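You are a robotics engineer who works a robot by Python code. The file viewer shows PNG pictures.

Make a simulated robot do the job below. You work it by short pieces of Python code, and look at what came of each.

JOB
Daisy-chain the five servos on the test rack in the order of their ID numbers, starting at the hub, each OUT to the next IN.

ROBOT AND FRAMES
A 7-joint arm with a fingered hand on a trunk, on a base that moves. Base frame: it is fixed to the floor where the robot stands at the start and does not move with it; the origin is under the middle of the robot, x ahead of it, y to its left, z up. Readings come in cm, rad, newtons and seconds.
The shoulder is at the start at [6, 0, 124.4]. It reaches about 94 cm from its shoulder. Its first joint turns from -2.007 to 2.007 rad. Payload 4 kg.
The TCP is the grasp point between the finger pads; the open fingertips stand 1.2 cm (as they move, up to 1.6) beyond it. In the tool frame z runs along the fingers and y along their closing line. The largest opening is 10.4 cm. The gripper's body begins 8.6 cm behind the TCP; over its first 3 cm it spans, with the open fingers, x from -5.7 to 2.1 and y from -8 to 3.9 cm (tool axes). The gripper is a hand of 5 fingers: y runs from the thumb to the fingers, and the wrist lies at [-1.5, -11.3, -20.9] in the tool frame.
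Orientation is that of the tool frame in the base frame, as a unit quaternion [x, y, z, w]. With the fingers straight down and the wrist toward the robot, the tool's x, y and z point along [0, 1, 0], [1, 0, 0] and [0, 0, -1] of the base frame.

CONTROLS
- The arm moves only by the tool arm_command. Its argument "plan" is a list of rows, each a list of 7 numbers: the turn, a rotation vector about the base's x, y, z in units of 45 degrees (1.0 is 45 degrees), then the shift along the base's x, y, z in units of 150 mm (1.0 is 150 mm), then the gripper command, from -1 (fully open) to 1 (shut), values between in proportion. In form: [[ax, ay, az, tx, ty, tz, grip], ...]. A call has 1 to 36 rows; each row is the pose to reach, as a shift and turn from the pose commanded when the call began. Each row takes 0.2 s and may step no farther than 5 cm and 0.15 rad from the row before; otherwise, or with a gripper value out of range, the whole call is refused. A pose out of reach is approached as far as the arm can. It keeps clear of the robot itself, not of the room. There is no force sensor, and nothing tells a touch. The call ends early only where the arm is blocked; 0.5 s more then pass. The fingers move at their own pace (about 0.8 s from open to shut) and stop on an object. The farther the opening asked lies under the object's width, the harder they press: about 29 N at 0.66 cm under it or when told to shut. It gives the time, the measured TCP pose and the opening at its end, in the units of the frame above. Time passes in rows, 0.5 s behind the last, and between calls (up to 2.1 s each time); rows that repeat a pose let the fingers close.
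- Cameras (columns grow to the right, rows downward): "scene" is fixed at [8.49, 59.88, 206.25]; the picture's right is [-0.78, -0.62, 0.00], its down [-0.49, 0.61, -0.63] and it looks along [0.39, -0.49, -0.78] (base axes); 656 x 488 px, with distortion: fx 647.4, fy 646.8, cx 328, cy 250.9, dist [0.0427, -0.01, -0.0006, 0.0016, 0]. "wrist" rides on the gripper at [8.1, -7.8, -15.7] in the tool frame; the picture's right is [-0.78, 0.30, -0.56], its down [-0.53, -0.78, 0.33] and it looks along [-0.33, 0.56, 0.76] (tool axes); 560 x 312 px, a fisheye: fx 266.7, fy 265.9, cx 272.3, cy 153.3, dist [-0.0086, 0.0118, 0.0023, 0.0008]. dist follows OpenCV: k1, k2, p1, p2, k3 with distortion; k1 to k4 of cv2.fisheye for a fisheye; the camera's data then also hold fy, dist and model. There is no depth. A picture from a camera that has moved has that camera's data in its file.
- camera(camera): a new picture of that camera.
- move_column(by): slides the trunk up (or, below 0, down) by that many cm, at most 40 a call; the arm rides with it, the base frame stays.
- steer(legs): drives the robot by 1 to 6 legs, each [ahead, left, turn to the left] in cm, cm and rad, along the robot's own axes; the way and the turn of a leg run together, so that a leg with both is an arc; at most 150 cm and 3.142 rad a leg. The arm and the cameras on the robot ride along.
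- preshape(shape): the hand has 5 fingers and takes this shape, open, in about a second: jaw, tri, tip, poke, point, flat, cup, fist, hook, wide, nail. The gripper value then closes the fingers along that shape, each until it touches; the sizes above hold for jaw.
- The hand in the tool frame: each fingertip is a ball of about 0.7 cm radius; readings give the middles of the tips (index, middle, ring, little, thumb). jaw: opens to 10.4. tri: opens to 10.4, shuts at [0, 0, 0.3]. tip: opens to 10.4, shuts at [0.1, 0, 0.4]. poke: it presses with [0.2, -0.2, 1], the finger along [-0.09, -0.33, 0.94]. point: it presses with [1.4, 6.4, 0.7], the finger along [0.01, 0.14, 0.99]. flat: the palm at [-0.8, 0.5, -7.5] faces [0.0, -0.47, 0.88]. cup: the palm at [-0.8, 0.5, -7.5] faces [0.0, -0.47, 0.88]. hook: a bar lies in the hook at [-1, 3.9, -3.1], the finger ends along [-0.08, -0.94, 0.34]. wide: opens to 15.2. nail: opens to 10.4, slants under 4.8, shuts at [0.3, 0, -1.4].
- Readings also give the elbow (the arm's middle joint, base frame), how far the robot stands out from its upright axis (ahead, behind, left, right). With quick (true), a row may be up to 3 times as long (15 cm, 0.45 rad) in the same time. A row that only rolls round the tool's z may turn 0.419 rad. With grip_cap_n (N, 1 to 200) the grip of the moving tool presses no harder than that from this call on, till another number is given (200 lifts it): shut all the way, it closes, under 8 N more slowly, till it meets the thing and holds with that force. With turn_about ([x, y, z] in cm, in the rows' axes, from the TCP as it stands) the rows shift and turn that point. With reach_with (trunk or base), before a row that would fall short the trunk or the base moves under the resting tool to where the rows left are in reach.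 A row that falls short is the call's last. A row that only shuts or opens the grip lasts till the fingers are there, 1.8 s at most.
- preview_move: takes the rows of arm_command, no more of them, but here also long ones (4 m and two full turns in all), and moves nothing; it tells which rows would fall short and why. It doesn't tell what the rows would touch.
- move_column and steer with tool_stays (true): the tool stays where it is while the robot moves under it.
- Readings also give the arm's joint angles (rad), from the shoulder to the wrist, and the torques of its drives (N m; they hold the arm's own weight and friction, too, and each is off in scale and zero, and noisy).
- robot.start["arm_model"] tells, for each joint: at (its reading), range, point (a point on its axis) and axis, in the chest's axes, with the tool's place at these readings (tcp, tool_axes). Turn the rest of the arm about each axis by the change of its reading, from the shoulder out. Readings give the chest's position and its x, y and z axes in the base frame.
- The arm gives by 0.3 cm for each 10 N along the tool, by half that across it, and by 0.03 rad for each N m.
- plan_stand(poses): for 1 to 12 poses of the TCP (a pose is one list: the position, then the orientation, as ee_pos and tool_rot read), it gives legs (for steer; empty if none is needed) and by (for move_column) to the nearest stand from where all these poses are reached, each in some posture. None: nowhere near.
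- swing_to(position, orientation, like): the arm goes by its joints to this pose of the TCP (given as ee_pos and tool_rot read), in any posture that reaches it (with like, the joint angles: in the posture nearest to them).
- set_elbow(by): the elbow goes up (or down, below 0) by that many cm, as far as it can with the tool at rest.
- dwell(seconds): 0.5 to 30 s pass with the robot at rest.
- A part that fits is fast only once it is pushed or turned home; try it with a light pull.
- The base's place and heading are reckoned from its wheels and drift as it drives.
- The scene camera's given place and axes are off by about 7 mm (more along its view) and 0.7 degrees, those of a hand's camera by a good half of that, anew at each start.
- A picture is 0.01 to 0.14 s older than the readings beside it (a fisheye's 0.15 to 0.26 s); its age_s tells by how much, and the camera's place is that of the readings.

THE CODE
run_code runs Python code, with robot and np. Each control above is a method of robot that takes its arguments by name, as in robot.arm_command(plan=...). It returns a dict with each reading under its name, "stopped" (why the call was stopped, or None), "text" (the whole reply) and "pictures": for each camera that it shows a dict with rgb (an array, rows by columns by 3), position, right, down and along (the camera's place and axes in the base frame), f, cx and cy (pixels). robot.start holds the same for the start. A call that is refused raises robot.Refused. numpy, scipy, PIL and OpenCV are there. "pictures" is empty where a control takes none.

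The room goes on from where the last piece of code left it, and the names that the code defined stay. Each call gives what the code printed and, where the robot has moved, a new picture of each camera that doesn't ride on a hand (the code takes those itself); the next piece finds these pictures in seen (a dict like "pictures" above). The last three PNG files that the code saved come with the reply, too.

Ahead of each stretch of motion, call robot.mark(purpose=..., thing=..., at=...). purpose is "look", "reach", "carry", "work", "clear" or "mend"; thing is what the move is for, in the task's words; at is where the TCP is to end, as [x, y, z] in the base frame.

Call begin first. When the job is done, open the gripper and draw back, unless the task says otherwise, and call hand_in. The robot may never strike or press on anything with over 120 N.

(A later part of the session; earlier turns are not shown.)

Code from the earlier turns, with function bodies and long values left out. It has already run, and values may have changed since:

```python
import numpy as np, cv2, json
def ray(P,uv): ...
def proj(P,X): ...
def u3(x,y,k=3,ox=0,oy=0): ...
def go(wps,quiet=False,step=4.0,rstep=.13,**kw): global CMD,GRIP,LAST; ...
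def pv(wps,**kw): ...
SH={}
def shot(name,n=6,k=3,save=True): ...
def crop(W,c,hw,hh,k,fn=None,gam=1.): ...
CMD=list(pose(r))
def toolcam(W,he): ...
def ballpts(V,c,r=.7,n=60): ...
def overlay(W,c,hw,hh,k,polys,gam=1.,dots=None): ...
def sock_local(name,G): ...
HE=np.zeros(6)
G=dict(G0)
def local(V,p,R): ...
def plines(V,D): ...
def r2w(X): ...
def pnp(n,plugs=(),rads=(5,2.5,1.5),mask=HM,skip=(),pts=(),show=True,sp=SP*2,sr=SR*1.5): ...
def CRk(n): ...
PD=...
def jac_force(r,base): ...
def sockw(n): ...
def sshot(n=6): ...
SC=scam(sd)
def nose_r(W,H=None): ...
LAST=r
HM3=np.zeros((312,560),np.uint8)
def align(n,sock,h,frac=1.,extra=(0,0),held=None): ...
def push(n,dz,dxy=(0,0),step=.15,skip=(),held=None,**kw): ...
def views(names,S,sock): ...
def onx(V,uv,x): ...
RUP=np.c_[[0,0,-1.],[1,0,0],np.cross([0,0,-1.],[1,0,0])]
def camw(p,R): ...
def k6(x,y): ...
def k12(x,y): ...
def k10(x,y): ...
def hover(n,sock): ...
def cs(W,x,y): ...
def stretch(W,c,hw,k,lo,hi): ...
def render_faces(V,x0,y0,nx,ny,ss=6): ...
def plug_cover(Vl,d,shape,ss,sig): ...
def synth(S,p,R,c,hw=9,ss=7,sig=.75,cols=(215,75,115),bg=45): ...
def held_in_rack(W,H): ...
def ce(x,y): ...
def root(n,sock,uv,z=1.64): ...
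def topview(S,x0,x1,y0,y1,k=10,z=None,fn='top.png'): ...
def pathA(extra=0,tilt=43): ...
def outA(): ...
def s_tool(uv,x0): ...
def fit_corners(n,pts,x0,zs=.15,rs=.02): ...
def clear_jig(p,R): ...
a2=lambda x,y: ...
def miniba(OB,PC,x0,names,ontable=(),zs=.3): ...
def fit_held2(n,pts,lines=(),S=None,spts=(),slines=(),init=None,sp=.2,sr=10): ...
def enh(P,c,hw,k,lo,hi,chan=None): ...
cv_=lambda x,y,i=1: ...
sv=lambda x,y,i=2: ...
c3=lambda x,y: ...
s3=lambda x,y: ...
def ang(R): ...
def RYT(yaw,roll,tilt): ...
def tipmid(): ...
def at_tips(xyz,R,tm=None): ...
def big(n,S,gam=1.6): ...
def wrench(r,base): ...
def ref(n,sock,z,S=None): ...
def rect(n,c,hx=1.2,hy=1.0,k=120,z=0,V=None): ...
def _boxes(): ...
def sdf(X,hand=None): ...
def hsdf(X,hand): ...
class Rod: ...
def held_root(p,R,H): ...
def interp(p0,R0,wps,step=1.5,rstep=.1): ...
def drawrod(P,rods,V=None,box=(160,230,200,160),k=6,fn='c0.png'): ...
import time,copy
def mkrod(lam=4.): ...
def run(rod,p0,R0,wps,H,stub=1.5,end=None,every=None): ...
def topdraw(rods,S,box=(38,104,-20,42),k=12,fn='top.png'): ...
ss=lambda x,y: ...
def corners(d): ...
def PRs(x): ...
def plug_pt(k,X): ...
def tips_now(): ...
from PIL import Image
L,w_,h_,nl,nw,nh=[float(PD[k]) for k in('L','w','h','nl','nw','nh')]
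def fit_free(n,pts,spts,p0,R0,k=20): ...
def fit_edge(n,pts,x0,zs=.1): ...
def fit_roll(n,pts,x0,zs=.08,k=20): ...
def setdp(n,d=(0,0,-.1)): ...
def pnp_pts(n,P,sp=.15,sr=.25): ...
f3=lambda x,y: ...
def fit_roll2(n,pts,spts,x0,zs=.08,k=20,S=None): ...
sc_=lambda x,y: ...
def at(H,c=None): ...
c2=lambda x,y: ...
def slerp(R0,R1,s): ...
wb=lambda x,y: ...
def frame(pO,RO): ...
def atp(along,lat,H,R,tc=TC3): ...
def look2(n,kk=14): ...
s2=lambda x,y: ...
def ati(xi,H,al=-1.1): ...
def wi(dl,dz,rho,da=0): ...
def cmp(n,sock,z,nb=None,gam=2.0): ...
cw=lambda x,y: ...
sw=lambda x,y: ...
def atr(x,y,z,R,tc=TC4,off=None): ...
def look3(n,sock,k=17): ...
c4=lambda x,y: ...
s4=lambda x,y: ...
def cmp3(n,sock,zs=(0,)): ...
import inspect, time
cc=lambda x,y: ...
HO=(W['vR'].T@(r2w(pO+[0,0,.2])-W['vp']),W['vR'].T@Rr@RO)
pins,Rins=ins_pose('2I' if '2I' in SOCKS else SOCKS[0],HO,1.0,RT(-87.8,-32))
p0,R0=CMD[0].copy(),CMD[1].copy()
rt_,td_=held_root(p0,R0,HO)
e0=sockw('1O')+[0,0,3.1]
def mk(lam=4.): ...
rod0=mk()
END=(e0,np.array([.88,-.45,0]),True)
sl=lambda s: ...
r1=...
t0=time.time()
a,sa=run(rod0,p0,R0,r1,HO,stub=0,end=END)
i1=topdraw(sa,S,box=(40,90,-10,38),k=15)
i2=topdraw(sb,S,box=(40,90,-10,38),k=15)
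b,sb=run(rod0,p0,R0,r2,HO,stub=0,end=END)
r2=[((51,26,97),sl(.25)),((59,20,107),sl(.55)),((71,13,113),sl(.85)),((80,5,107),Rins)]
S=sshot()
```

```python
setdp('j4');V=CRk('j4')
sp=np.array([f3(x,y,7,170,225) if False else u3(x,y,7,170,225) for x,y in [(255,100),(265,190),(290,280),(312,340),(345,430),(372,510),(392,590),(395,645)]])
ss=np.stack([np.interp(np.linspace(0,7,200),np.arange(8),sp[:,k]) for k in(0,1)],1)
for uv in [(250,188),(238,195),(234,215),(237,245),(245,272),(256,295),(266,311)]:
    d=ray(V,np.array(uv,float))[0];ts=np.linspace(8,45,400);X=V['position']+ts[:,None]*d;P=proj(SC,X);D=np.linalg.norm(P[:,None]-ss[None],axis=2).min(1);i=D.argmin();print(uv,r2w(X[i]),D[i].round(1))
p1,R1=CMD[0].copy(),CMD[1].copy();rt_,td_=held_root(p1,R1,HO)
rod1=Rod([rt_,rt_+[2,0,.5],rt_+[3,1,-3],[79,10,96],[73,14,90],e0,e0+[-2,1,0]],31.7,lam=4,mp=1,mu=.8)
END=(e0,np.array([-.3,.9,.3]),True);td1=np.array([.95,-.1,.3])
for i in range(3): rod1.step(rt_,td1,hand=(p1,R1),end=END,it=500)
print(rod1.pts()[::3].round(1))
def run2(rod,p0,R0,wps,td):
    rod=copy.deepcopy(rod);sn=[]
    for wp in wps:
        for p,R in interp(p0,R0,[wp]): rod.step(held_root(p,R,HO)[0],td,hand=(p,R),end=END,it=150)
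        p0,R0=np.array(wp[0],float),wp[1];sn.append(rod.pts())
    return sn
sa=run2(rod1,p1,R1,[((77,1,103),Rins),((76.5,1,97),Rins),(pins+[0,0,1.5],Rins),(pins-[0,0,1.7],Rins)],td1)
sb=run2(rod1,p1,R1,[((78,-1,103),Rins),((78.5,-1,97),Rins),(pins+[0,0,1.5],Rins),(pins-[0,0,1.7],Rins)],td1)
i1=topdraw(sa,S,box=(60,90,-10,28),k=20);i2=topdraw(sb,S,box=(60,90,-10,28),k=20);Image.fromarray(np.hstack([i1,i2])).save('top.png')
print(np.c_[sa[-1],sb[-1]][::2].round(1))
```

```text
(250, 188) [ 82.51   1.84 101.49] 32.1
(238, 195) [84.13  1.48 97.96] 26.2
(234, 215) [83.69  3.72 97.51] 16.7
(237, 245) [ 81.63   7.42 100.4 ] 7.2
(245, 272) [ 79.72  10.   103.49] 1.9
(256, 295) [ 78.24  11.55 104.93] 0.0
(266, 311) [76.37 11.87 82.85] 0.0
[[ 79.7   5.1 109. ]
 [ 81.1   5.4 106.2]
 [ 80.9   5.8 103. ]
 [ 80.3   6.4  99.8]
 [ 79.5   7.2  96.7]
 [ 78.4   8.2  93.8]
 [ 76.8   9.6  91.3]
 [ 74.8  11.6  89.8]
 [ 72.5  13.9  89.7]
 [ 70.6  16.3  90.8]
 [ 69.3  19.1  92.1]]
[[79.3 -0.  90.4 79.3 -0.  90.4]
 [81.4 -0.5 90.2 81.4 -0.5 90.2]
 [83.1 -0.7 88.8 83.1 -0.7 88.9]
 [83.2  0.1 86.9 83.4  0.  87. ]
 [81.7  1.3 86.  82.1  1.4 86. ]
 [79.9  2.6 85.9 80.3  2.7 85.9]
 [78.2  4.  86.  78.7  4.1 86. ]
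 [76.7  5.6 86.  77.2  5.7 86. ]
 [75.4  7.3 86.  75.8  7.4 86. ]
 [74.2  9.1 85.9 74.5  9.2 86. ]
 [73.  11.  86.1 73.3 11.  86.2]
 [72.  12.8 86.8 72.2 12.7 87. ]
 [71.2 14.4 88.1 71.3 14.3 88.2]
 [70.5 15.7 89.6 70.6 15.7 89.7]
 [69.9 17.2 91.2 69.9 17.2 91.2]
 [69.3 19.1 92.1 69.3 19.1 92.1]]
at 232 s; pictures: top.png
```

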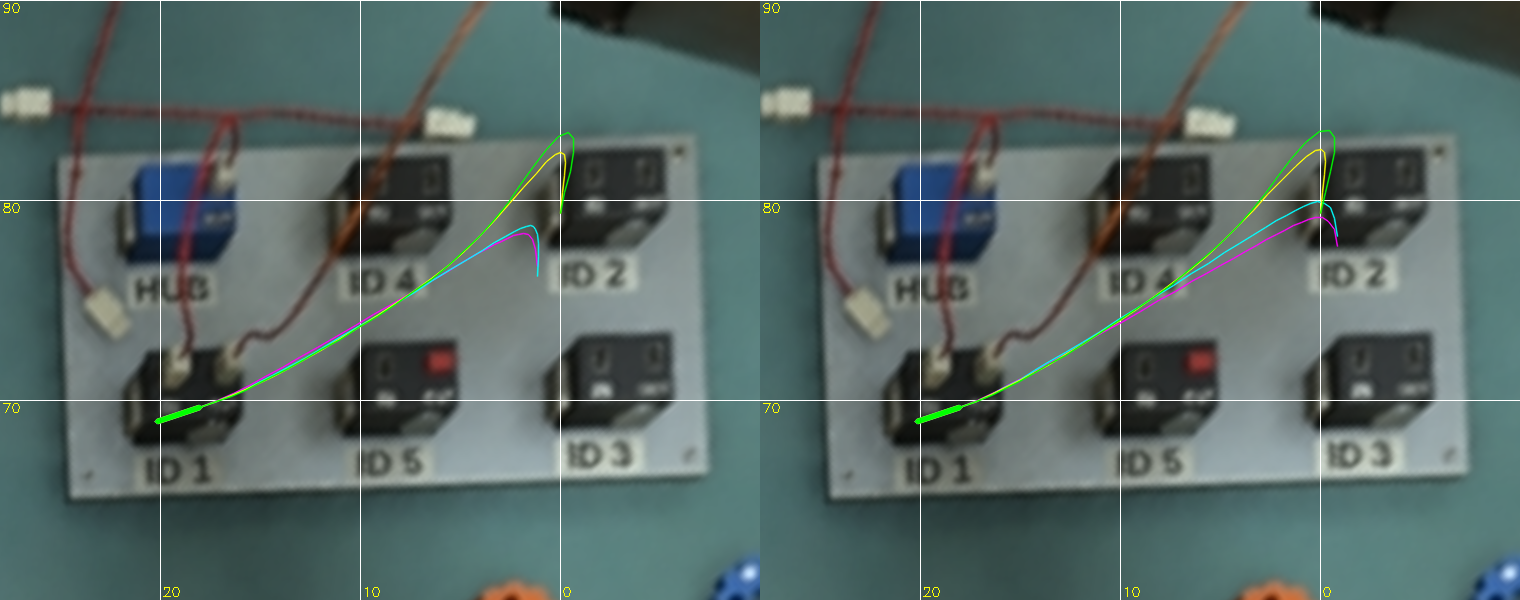

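```python
W=shot('j4',n=10,save=False);setdp('j4');Vt=toolcam(W,HE)
Image.fromarray(np.hstack([np.array(crop(W,(268,196),20,20,20,gam=2.5)),overlay(W,(268,196),20,20,20,plines(local(Vt,*HO),PD)+[ballpts(Vt,W['tips'][i]) for i in(0,4)],gam=1.5)])).save('c0.png')
print(local(Vt,*HO)['position'])
```

```text
[-17.76   1.4    8.04]
at 232 s; pictures: c0.png
```

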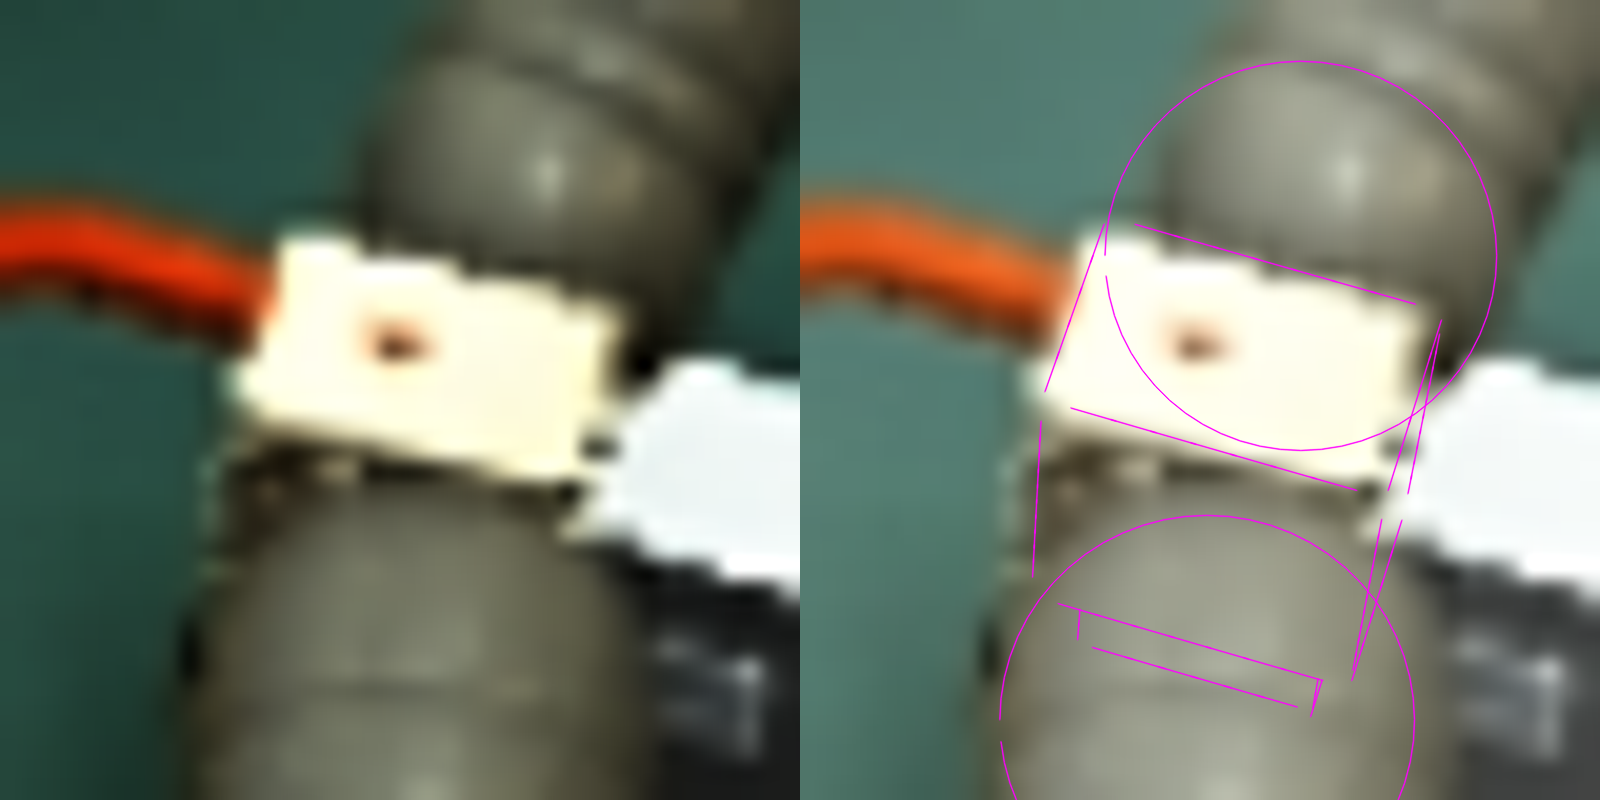

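```python
go([((76.8,.5,103),Rins,None,3.),((76.5,0,97),Rins,None,3.),(pins+[-.5,0,2.5],Rins,None,2.5),(pins,Rins,None,1.3)],grip_cap_n=6)
W=shot('j5',n=8,k=2);S=sshot();crop(S,(240,285),60,70,7,'c0.png',gam=.8);pnp('j5',mask=HM3,skip=['2I'],show=True)
```

```text
t 234.6 n 11 pos [79.51 -0.11 89.8 ] err [-0.14  0.03 -0.28] roterr [ 0.21 -0.15  0.  ] w 0.28 q [-0.05  0.94  0.24  1.71  1.54 -0.9   0.11] tips [0.37, 0.68, -1.22] [0.26, -1.22, -1.5] chest [17.28, 0.15, 116.25]
c0.png origin 180 215 k 7
j5 edges 43 med 0.09 dp [0.12 0.02 0.01] [-0.01 -0.01 -0.01] TCP [79.63 -0.09 89.81] minus cmd [-0.02  0.05 -0.27] [ 0.2  -0.17 -0.01]
at 235 s; pictures: scene, w_j5.png, c0.png, d.png
```

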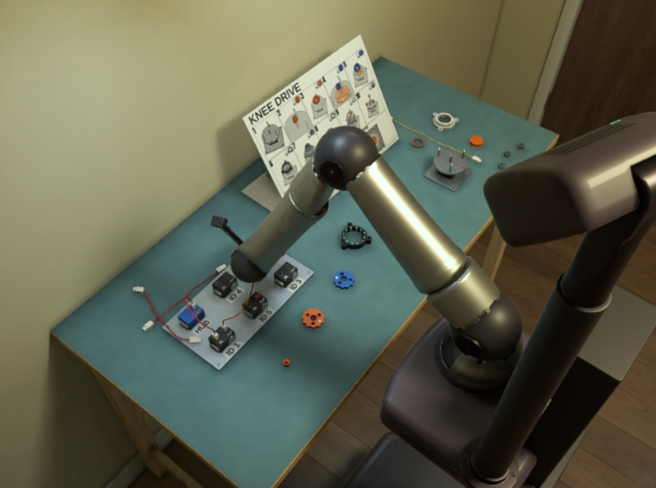

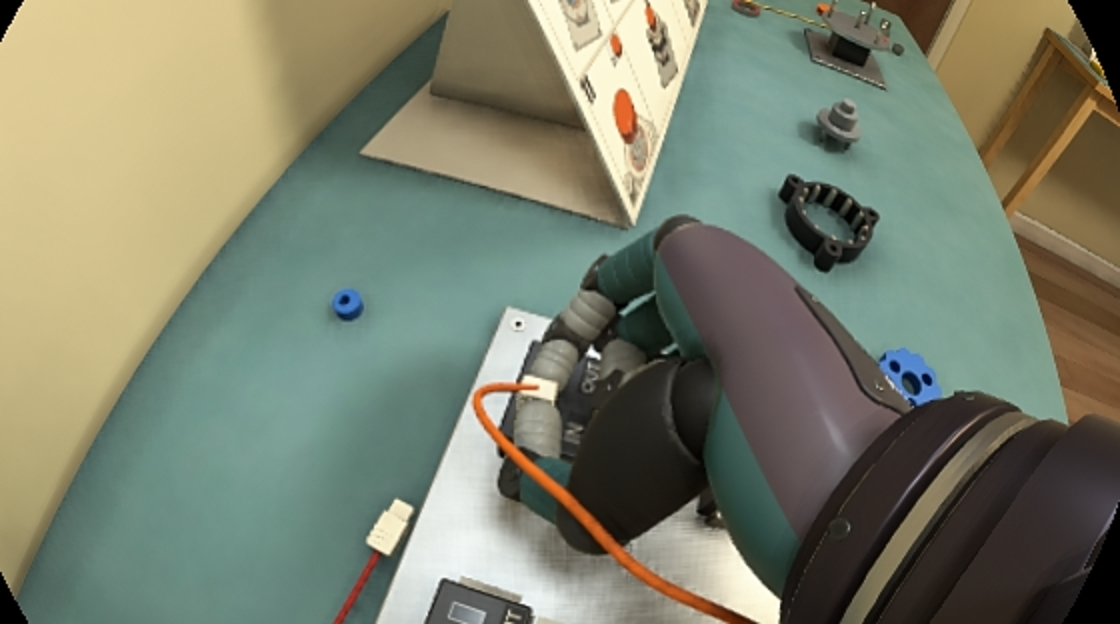

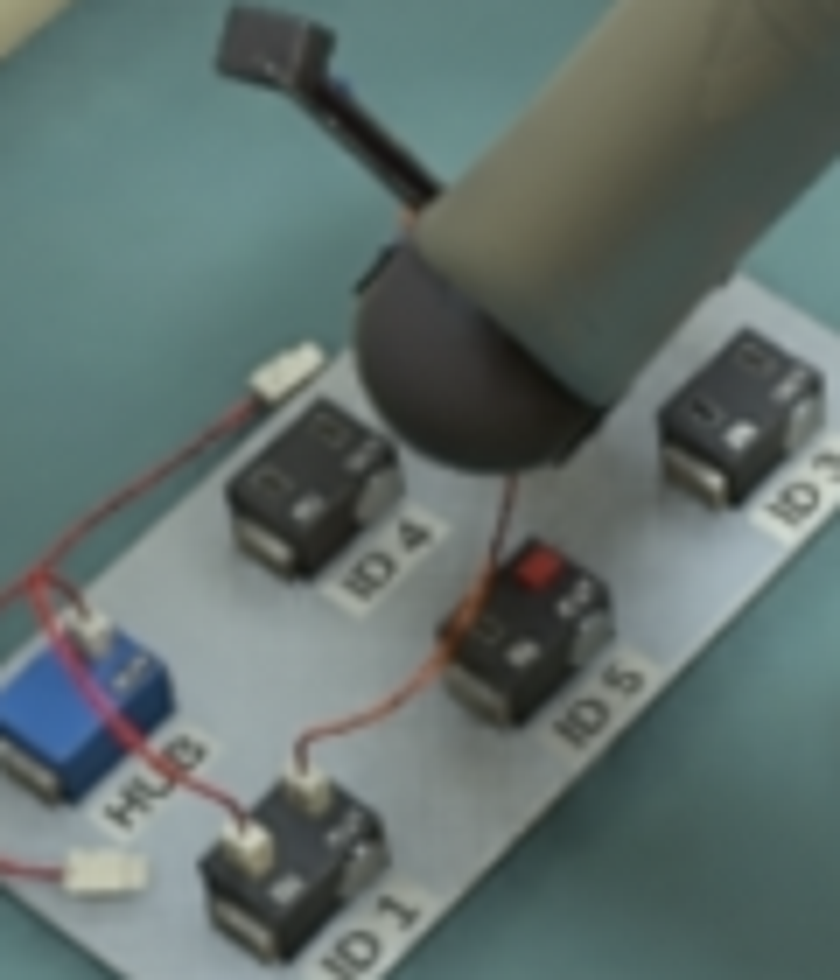

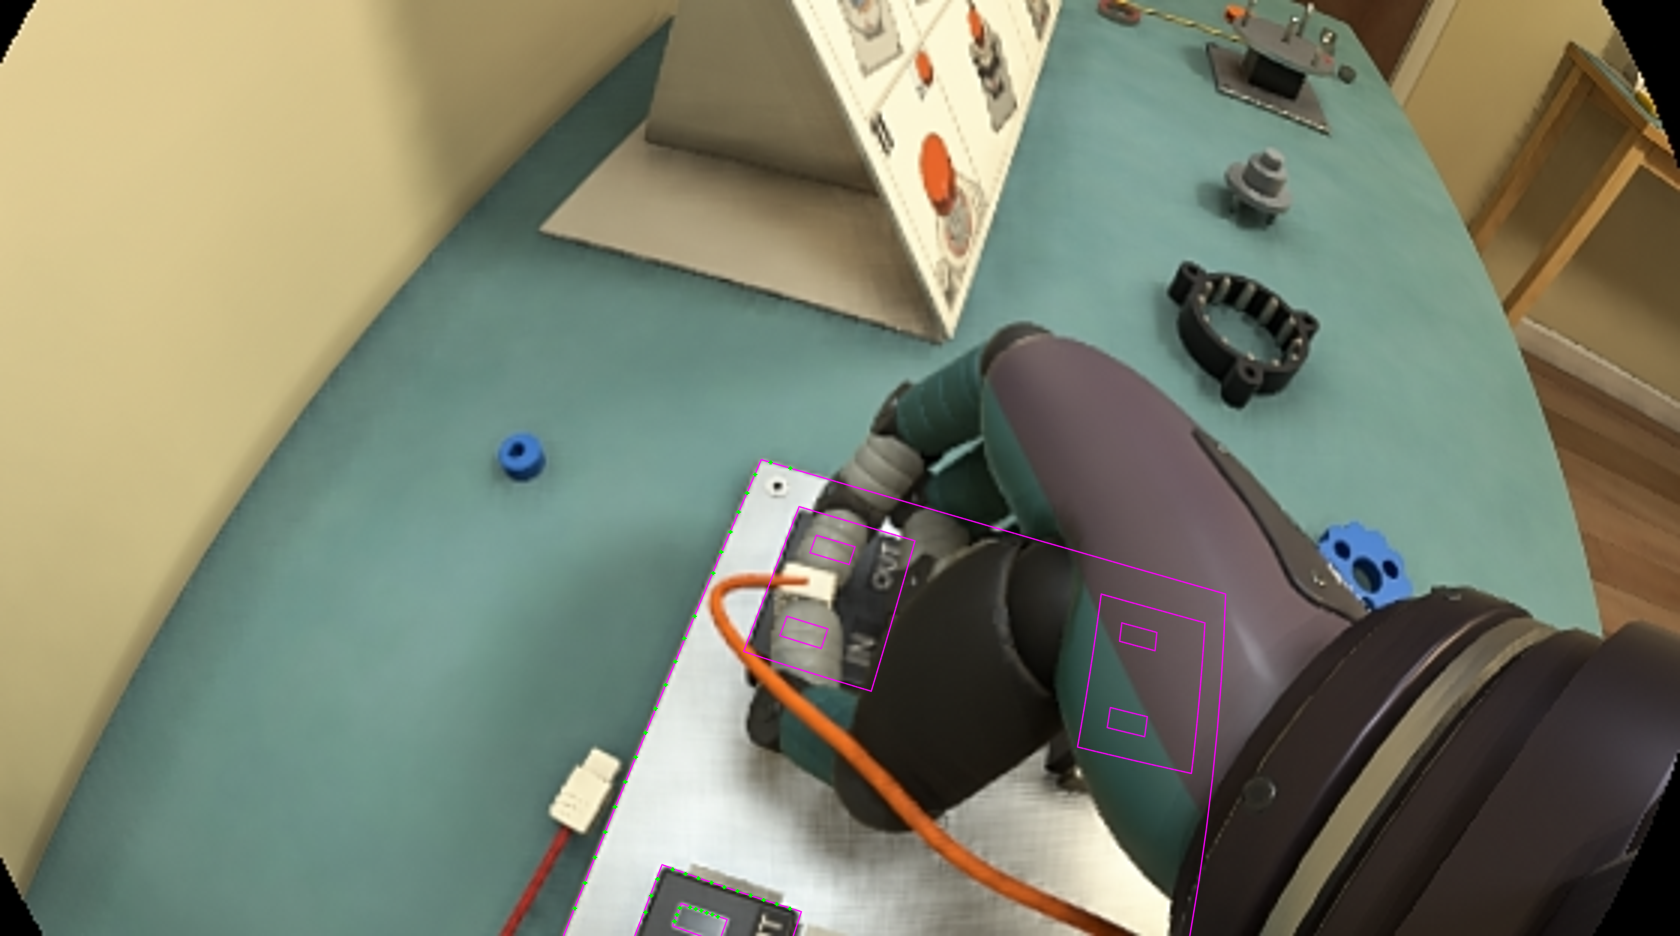

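```python
W=shot('j5',n=14,save=False);pnp('j5',mask=HM3,skip=['2I'],show=False);Vt=toolcam(W,HE);W['S']=S;W['so']=np.round(proj(SC,sock_local('2I',G)+[0,0,2.2])[0]-12).astype(int)
Image.fromarray(np.hstack([np.array(crop(W,(268,198),20,20,20,gam=1.)),overlay(W,(268,198),20,20,20,plines(local(Vt,*HO),PD),gam=.7)])).save('c0.png')
print(nose_r(W,HO)[0]-sock_local('2I',G),nose_r(W,HO)[1])
```

```text
j5 edges 43 med 0.08 dp [0.12 0.02 0.03] [-0.01 -0.01 -0.02] TCP [79.63 -0.09 89.83] minus cmd [-0.02  0.05 -0.25] [ 0.19 -0.17 -0.01]
[-0.02  0.05  0.74] [[-0.   -1.   -0.02]
 [ 0.01 -0.02  1.  ]
 [-1.    0.    0.01]]
at 235 s; pictures: c0.png
```

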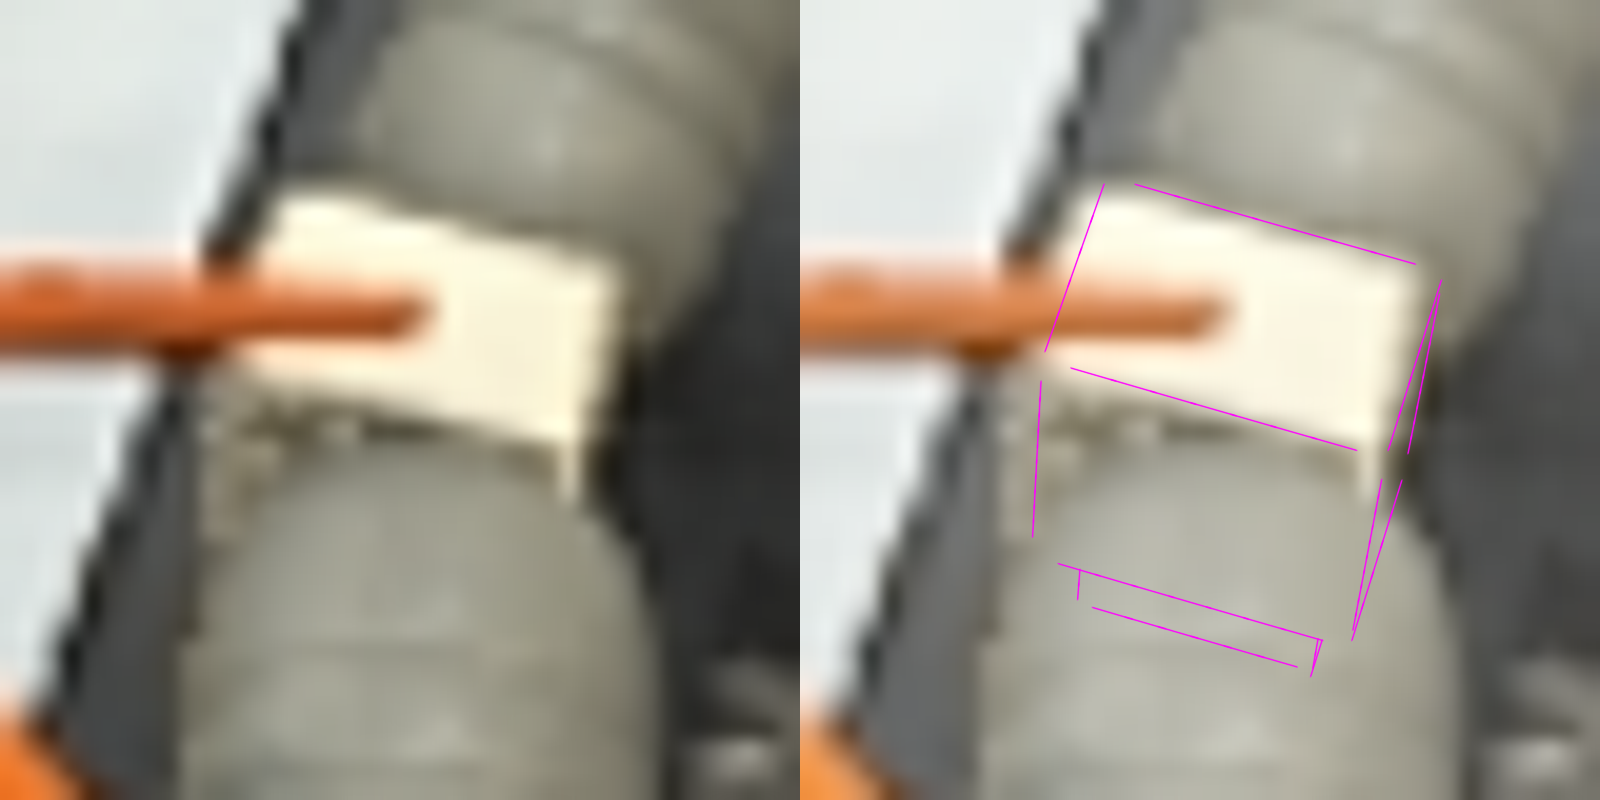

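```python
for k,Wk in SH.items():
    t=Wk['tips'][[0,4]];d=t[0]-t[1]
    if np.linalg.norm(d)<2.25:
        h=Wk.get('held');s=''
        if h is not None: s='held n %s thick %s'%(h[1][:,0].round(2),h[1][:,2].round(2))
        print(k,t.ravel(),'d',d,s)
cA=lambda x,y:u3(x,y,20,248,178)
pts=[((-L,-w_,-h_),cA(283,188),.3),((-L,w_,-h_),cA(625,266),.3),((-L,w_,h_),cA(575,452),.3),((-L,-w_,h_),cA(226,370),.4),((-L,0,0),cA(420,315),.5)]
H5=fit_held2('j5',pts,[((-L,-w_,h_),(0,-w_,h_),cA(214,530),.5)],init=HO,sp=.1,sr=4)
print(nose_r(W,H5)[0]-sock_local('2I',G))
```

```text
a5 [ 0.21  0.28  0.03 -0.46 -0.63 -0.01] d [0.67 0.91 0.04] 
a6 [ 0.21  0.28  0.03 -0.46 -0.63 -0.01] d [0.67 0.91 0.04] 
b7 [ 0.15  0.76  0.32  0.02 -0.83  0.28] d [0.13 1.59 0.04] held n [-0.79 -0.03  0.61] thick [-0.61  0.01 -0.79]
b8 [ 0.15  0.76  0.32  0.02 -0.83  0.28] d [0.13 1.59 0.04] 
c6 [ 0.34  0.87 -1.39  0.16 -1.31 -1.27] d [ 0.18  2.18 -0.12] held n [-0.76  0.01  0.65] thick [-0.65 -0.03 -0.76]
c7 [ 0.34  0.87 -1.39  0.16 -1.31 -1.27] d [ 0.18  2.18 -0.12] held n [-0.75 -0.01  0.66] thick [-0.66 -0.04 -0.75]
c8 [ 0.34  0.87 -1.39  0.16 -1.31 -1.27] d [ 0.18  2.18 -0.12] held n [-0.72 -0.    0.69] thick [-0.69 -0.05 -0.72]
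c9 [ 0.43  0.91 -1.41  0.32 -1.33 -1.45] d [0.11 2.24 0.04] held n [-0.72 -0.03  0.7 ] thick [-0.7  -0.06 -0.72]
c10 [ 0.43  0.91 -1.41  0.32 -1.33 -1.45] d [0.11 2.24 0.04] 
c11 [ 0.43  0.91 -1.41  0.32 -1.33 -1.45] d [0.11 2.24 0.04] 
d14 [ 0.39  1.01 -1.39  0.32 -1.2  -1.62] d [0.07 2.21 0.23] 
e6 [ 0.42  0.69 -1.46  0.17 -1.54 -1.49] d [0.25 2.23 0.03] held n [-0.72 -0.05  0.69] thick [-0.69  0.08 -0.72]
e7 [ 0.42  0.69 -1.46  0.17 -1.54 -1.49] d [0.25 2.23 0.03] held n [-0.8   0.03  0.6 ] thick [-0.6  -0.1  -0.79]
e7b [ 0.42  0.69 -1.46  0.17 -1.54 -1.49] d [0.25 2.23 0.03] 
e8 [ 0.42  0.69 -1.46  0.17 -1.54 -1.49] d [0.25 2.23 0.03] held n [-0.83  0.03  0.56] thick [-0.56 -0.09 -0.83]
e9 [ 0.36  0.82 -1.36  0.33 -1.35 -1.44] d [0.03 2.17 0.08] held n [-0.85 -0.01  0.52] thick [-0.52 -0.05 -0.85]
e10 [ 0.61  0.78 -1.25  0.33 -1.35 -1.44] d [0.28 2.13 0.19] held n [-0.87  0.08  0.49] thick [-0.49  0.05 -0.87]
e11 [ 0.52  0.7  -1.28  0.49 -1.38 -1.42] d [0.03 2.08 0.14] held n [-0.87 -0.03  0.49] thick [-0.49  0.07 -0.87]
e12 [ 0.52  0.7  -1.28  0.28 -1.43 -1.35] d [0.24 2.13 0.07] held n [-0.84  0.01  0.55] thick [-0.55 -0.01 -0.84]
e13 [ 0.52  0.7  -1.28  0.28 -1.43 -1.35] d [0.24 2.13 0.07] held n [-0.78  0.01  0.63] thick [-0.63 -0.02 -0.78]
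e14 [ 0.52  0.7  -1.28  0.28 -1.43 -1.35] d [0.24 2.13 0.07] held n [-0.79 -0.    0.61] thick [-0.61  0.01 -0.79]
e15 [ 0.38  0.67 -1.28  0.28 -1.43 -1.35] d [0.1  2.1  0.07] held n [-0.76 -0.05  0.64] thick [-0.64 -0.05 -0.76]
e15b [ 0.38  0.67 -1.28  0.28 -1.43 -1.35] d [0.1  2.1  0.07] 
f1 [ 0.75  0.13 -1.54  0.27 -0.71 -1.54] d [0.48 0.84 0.  ] 
f9 [ 0.35  0.79 -1.32  0.22 -1.4  -1.42] d [0.13 2.19 0.1 ] 
f10 [ 0.49  0.76 -1.3   0.33 -1.39 -1.51] d [0.16 2.15 0.21] held n [-0.7  -0.    0.72] thick [-0.72 -0.01 -0.7 ]
f10b [ 0.49  0.76 -1.3   0.33 -1.39 -1.51] d [0.16 2.15 0.21] 
f11 [ 0.49  0.76 -1.3   0.45 -1.36 -1.39] d [0.04 2.12 0.09] 
f12 [ 1.05  0.61 -1.13  0.34 -1.52 -1.26] d [0.71 2.13 0.13] held n [-0.59  0.1   0.8 ] thick [-0.77  0.25 -0.59]
f13 [ 0.52  0.6  -1.26  0.57 -1.46 -1.36] d [-0.05  2.06  0.1 ] held n [-0.94  0.05  0.33] thick [-0.33 -0.07 -0.94]
f14 [ 0.48  0.18 -1.49  0.32 -0.93 -1.59] d [0.16 1.11 0.1 ] 
g3 [ 0.31  0.82 -1.37  0.36 -1.28 -1.46] d [-0.05  2.1   0.09] held n [-0.77  0.06  0.64] thick [-0.06 -1.    0.02]
g4 [ 0.4   0.66 -1.44  0.23 -1.17 -1.56] d [0.17 1.83 0.12] 
g9 [ 0.28  0.99 -1.19  0.05 -0.89 -1.65] d [0.23 1.88 0.46] 
g15 [ 0.35  0.39 -1.47  0.16 -0.65 -1.53] d [0.19 1.04 0.06] 
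h6 [ 0.33  1.02 -1.37  0.32 -1.21 -1.48] d [0.01 2.23 0.11] held n [-0.74  0.06  0.67] thick [-0.66 -0.21 -0.72]
h7 [ 0.33  1.02 -1.37  0.32 -1.21 -1.48] d [0.01 2.23 0.11] 
h8 [ 0.33  1.02 -1.37  0.32 -1.21 -1.48] d [0.01 2.23 0.11] 
h9 [ 0.33  0.96 -1.43  0.32 -1.21 -1.48] d [0.01 2.17 0.05] held n [-0.82  0.06  0.57] thick [-0.57 -0.23 -0.79]
h11 [ 0.26  0.61 -1.54  0.4  -0.47 -1.98] d [-0.14  1.08  0.44] 
h16 [ 0.45  0.83 -1.36  0.48 -1.36 -1.43] d [-0.03  2.19  0.07] 
h17 [ 0.45  0.83 -1.36  0.48 -1.36 -1.43] d [-0.03  2.19  0.07] 
h19 [ 0.48  0.76 -1.5   0.35 -0.94 -1.58] d [0.13 1.7  0.08] 
h20 [ 0.41  0.65 -1.5   0.35 -0.94 -1.58] d [0.06 1.59 0.08] 
h21 [ 0.41  0.65 -1.5   0.29 -0.97 -1.71] d [0.12 1.62 0.21] 
j2 [ 0.37  0.68 -1.22  0.31 -1.2  -1.45] d [0.06 1.88 0.23] 
j3 [ 0.37  0.68 -1.22  0.22 -1.18 -1.52] d [0.15 1.86 0.3 ] 
j4 [ 0.37  0.68 -1.22  0.26 -1.22 -1.5 ] d [0.11 1.9  0.28] 
j5 [ 0.37  0.68 -1.22  0.26 -1.22 -1.5 ] d [0.11 1.9  0.28] 
res [-0.2 -0.5 -0.3  0.1 -0.1  0.2  0.1 -0.1  0.6  0.3  0.4]
rot(roll,pitch,yaw) [-2.67 -1.36  0.25] sd [0.05 0.08 0.08] [1.1  2.51 1.59]
in rack: shoulder [ 4.53 -9.09  1.47] nose tip [ 4.52 -9.07  0.74] axis [-0.01  0.03 -1.  ] width dir [-1.   -0.07  0.  ]
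tips in plug [-0.92  0.11 -0.85 -1.04  0.22  1.06]
[0.02 0.13 0.74]
at 235 s; pictures: c1.png
```

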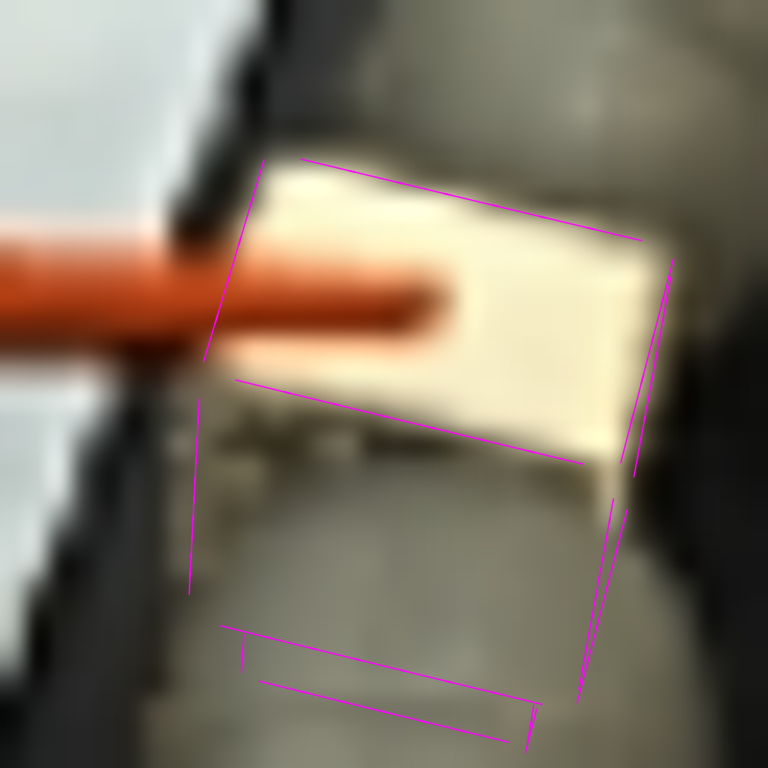

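```python
p,R=align('j5','2I',.25,.8)
robot.mark(purpose='work',thing='orange plug into ID 2 IN',at=[float(x) for x in p-[0,0,1]])
go([(p,R,None,.5)],grip_cap_n=6);TQ=np.array(LAST['joint torques'])
W=shot('j6',n=12,save=False);pnp('j6',mask=HM3,skip=['2I'],show=False);Vt=toolcam(W,HE)
Image.fromarray(np.hstack([np.array(crop(W,(268,198),20,20,20,gam=1.)),overlay(W,(268,198),20,20,20,plines(local(Vt,*H5),PD),gam=.7)])).save('c0.png')
print(nose_r(W,H5)[0]-sock_local('2I',G),nose_r(W,H5)[1])
```

```text
turn [-1.48 -0.33 -2.99] nose shift [-0.02 -0.13 -0.49]
t 235.5 n 1 pos [79.55 -0.24 89.47] err [-0.07  0.03 -0.13] roterr [0.26 0.03 0.08] w 0.28 q [-0.07  0.97  0.24  1.68  1.57 -0.95  0.11] tips [0.37, 0.68, -1.22] [0.26, -1.22, -1.5] chest [17.28, 0.16, 116.25]
j6 edges 41 med 0.11 dp [ 0.04  0.05 -0.06] [-0.02 -0.08  0.37] TCP [79.59 -0.19 89.41] minus cmd [-0.03  0.08 -0.2 ] [ 0.25 -0.04  0.44]
[-0.01  0.03  0.31] [[-0.   -1.   -0.02]
 [ 0.01 -0.02  1.  ]
 [-1.    0.    0.01]]
at 236 s; pictures: scene, c0.png
```

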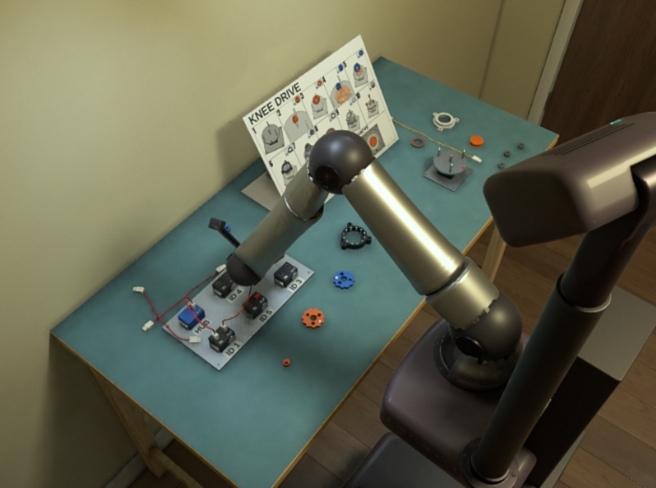

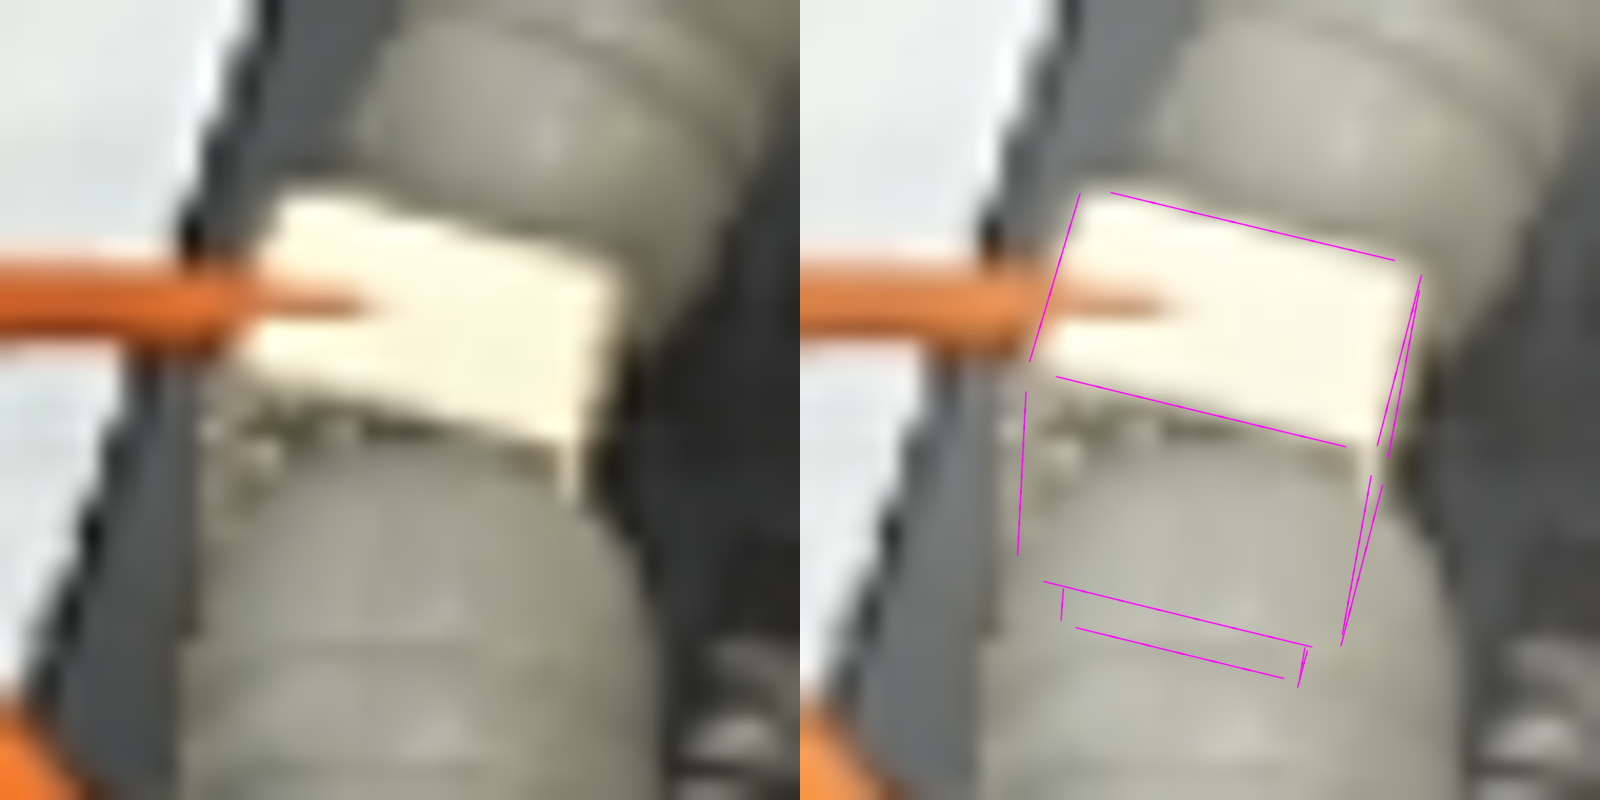

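```python
W,S=push('j7',.7,(0,-.02),skip=['2I'],held=H5,grip_cap_n=7);Vt=toolcam(W,HE)
Image.fromarray(np.hstack([overlay(W,(268,198),20,20,20,plines(local(Vt,*H5),PD),gam=.7),overlay(W,(268,198),20,20,20,plines(local(CRk('j7'),sock_local('2I',G)+[0,0,.33],RUP),PD),gam=.7)])).save('c0.png')
print(nose_r(W,H5)[0]-sock_local('2I',G))
```

```text
t 236.8 n 5 pos [79.57 -0.15 88.82] err [-0.05  0.14 -0.08] roterr [ 0.26 -0.11  0.08] w 0.27 q [-0.07  0.98  0.24  1.68  1.56 -0.94  0.13] tips [0.37, 0.68, -1.22] [0.26, -1.22, -1.5] chest [17.24, 0.15, 116.26]
F [-2.01 -0.05  5.08]
j7 edges 39 med 0.07 dp [ 0.07 -0.11  0.1 ] [-0.04 -0.01  0.05] TCP [79.64 -0.26 88.92] minus cmd [0.02 0.03 0.02] [ 0.22 -0.12  0.13]
nose if unmoved in hand [ 4.54 -9.24 -0.18]
[ 0.04 -0.04 -0.18]
at 237 s; pictures: scene, c0.png
```

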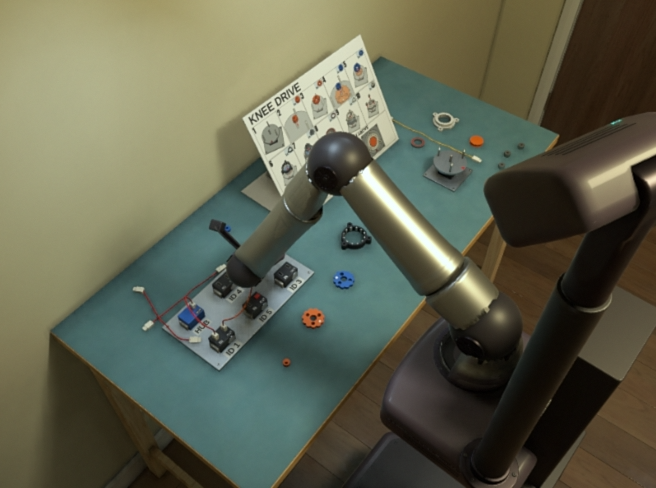

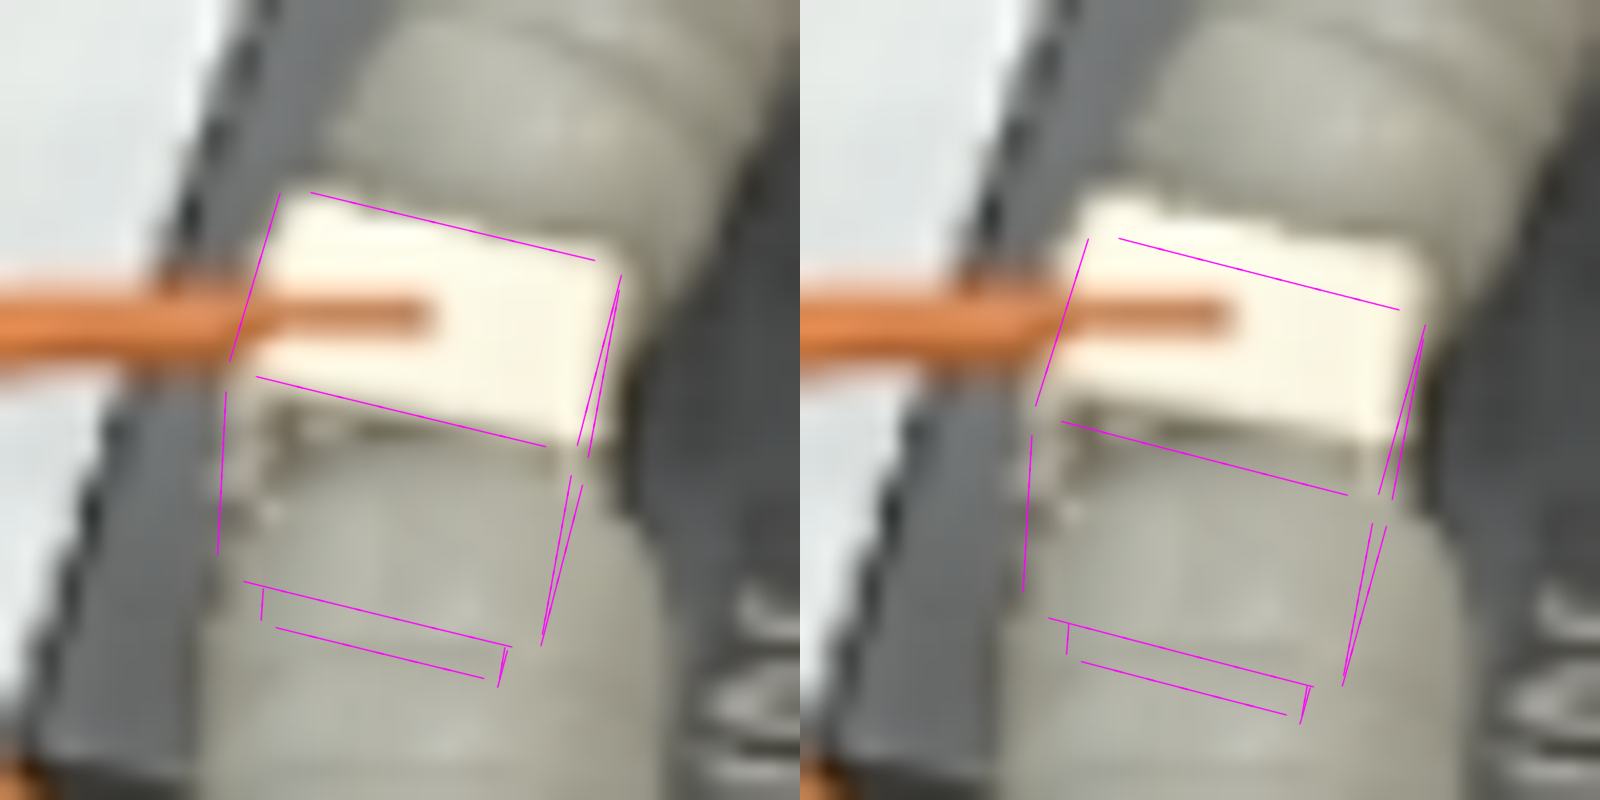

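```python
W,S=push('j8',.35,(0,.02),step=.12,skip=['2I'],held=H5,grip_cap_n=9);Vt=toolcam(W,HE)
Image.fromarray(np.hstack([overlay(W,(268,198),20,20,20,plines(local(Vt,*H5),PD),gam=.7),overlay(W,(268,198),20,20,20,plines(local(CRk('j8'),sock_local('2I',G)+[0,0,.2],RUP),PD),gam=.7)])).save('c0.png')
print(nose_r(W,H5)[0]-sock_local('2I',G))
```

```text
t 237.5 n 3 pos [79.51 -0.26 88.71] err [-0.11  0.01  0.16] roterr [ 0.4  -0.22  0.  ] w 0.26 q [-0.08  0.99  0.24  1.68  1.56 -0.94  0.13] tips [0.51, 0.68, -1.35] [0.31, -1.17, -1.54] chest [17.06, 0.13, 116.35]
F [-3.94  0.27 10.51]
j8 edges 39 med 0.06 dp [0.11 0.   0.1 ] [-0.05 -0.03  0.09] TCP [79.62 -0.26 88.81] minus cmd [0.   0.01 0.26] [ 0.36 -0.25  0.09]
nose if unmoved in hand [ 4.53 -9.23 -0.29]
[ 0.03 -0.03 -0.29]
at 238 s; pictures: scene, c0.png
```

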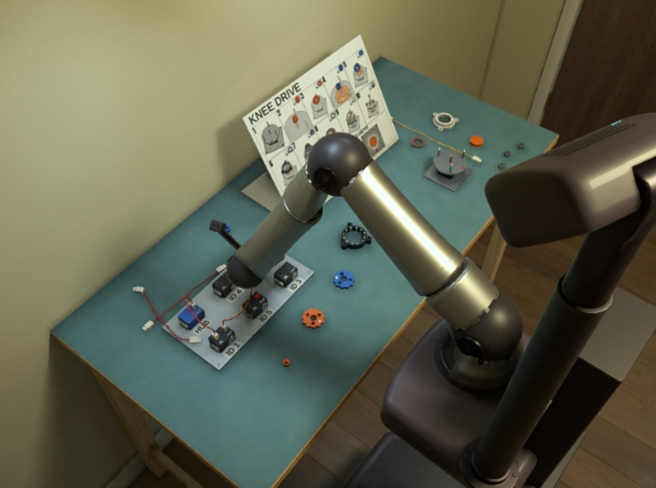

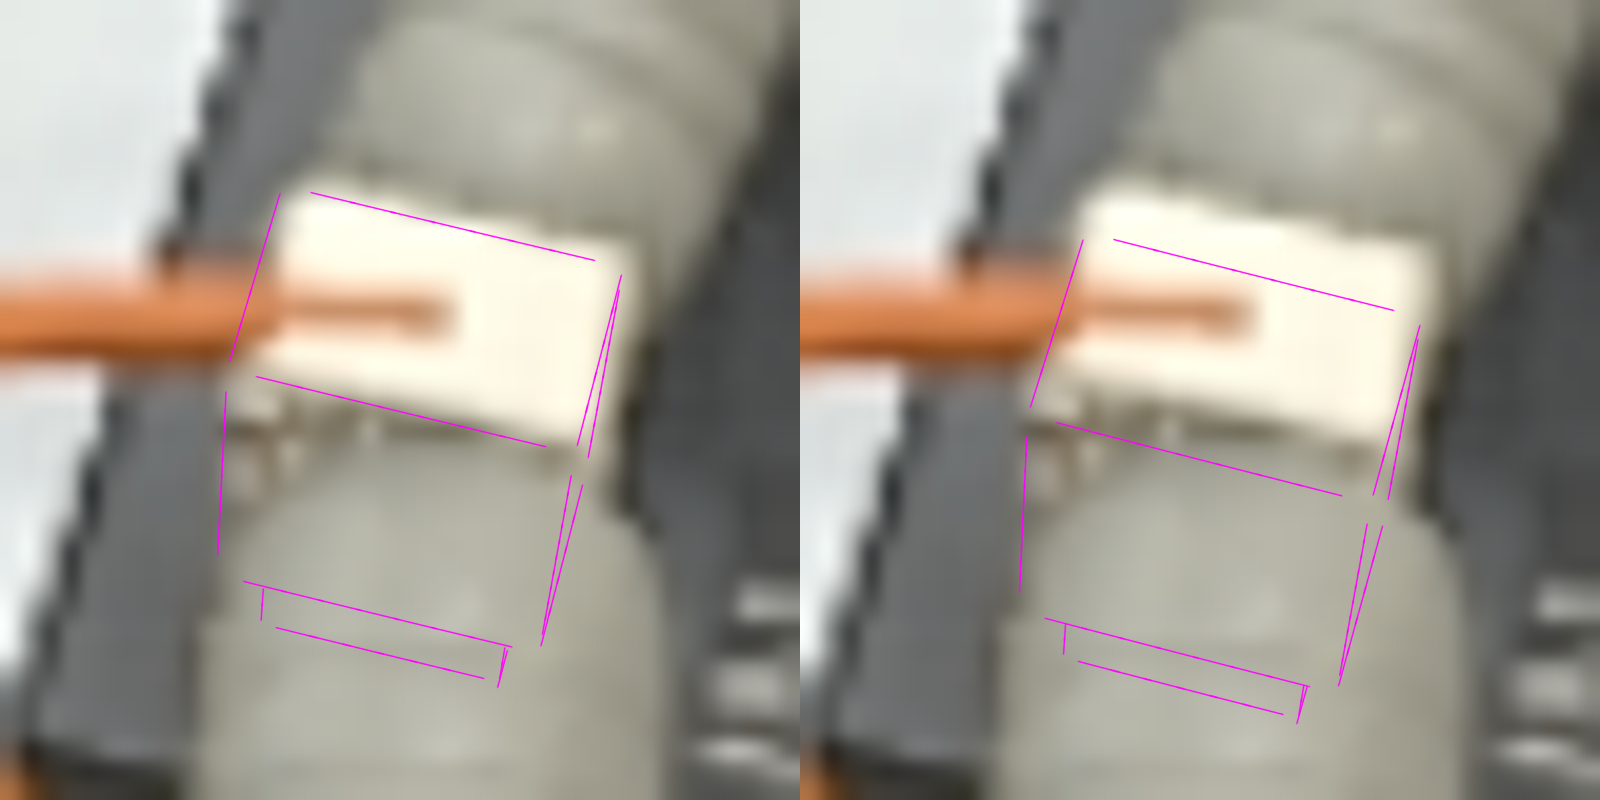

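```python
robot.mark(purpose='mend',thing='orange plug into ID 2 IN',at=[float(x) for x in CMD[0]+[0,-.13,0]])
c=CMD[0].copy()
go([(c+[0,0,.7],None,None,.35),(c+[0,-.13,.7],None,None)],grip_cap_n=7);print('F',jac_force(LAST,TQ))
W=shot('j9',n=12,save=False);pnp('j9',mask=HM3,skip=['2I'],show=False);Vt=toolcam(W,HE)
Image.fromarray(np.hstack([np.array(crop(W,(268,198),20,20,20,gam=1.3)),overlay(W,(268,198),20,20,20,plines(local(Vt,*H5),PD),gam=.7)])).save('c0.png')
print(nose_r(W,H5)[0]-sock_local('2I',G),nose_r(W,H5)[1])
```

```text
t 238.7 n 3 pos [79.62 -0.35 89.09] err [ 0.    0.05 -0.16] roterr [0.26 0.03 0.08] w 0.25 q [-0.07  0.98  0.24  1.68  1.57 -0.94  0.12] tips [0.5, 0.65, -1.31] [0.18, -1.21, -1.58] chest [17.19, 0.05, 116.49]
F [ 0.74  1.16 -1.72]
j9 edges 37 med 0.09 dp [ 0.03  0.03 -0.04] [ 0.   -0.02  0.13] TCP [79.65 -0.32 89.05] minus cmd [ 0.03  0.08 -0.2 ] [0.26 0.01 0.21]
[ 0.05 -0.1  -0.05] [[-0.   -1.   -0.02]
 [ 0.01 -0.02  1.  ]
 [-1.    0.    0.01]]
at 239 s; pictures: scene, c0.png
```

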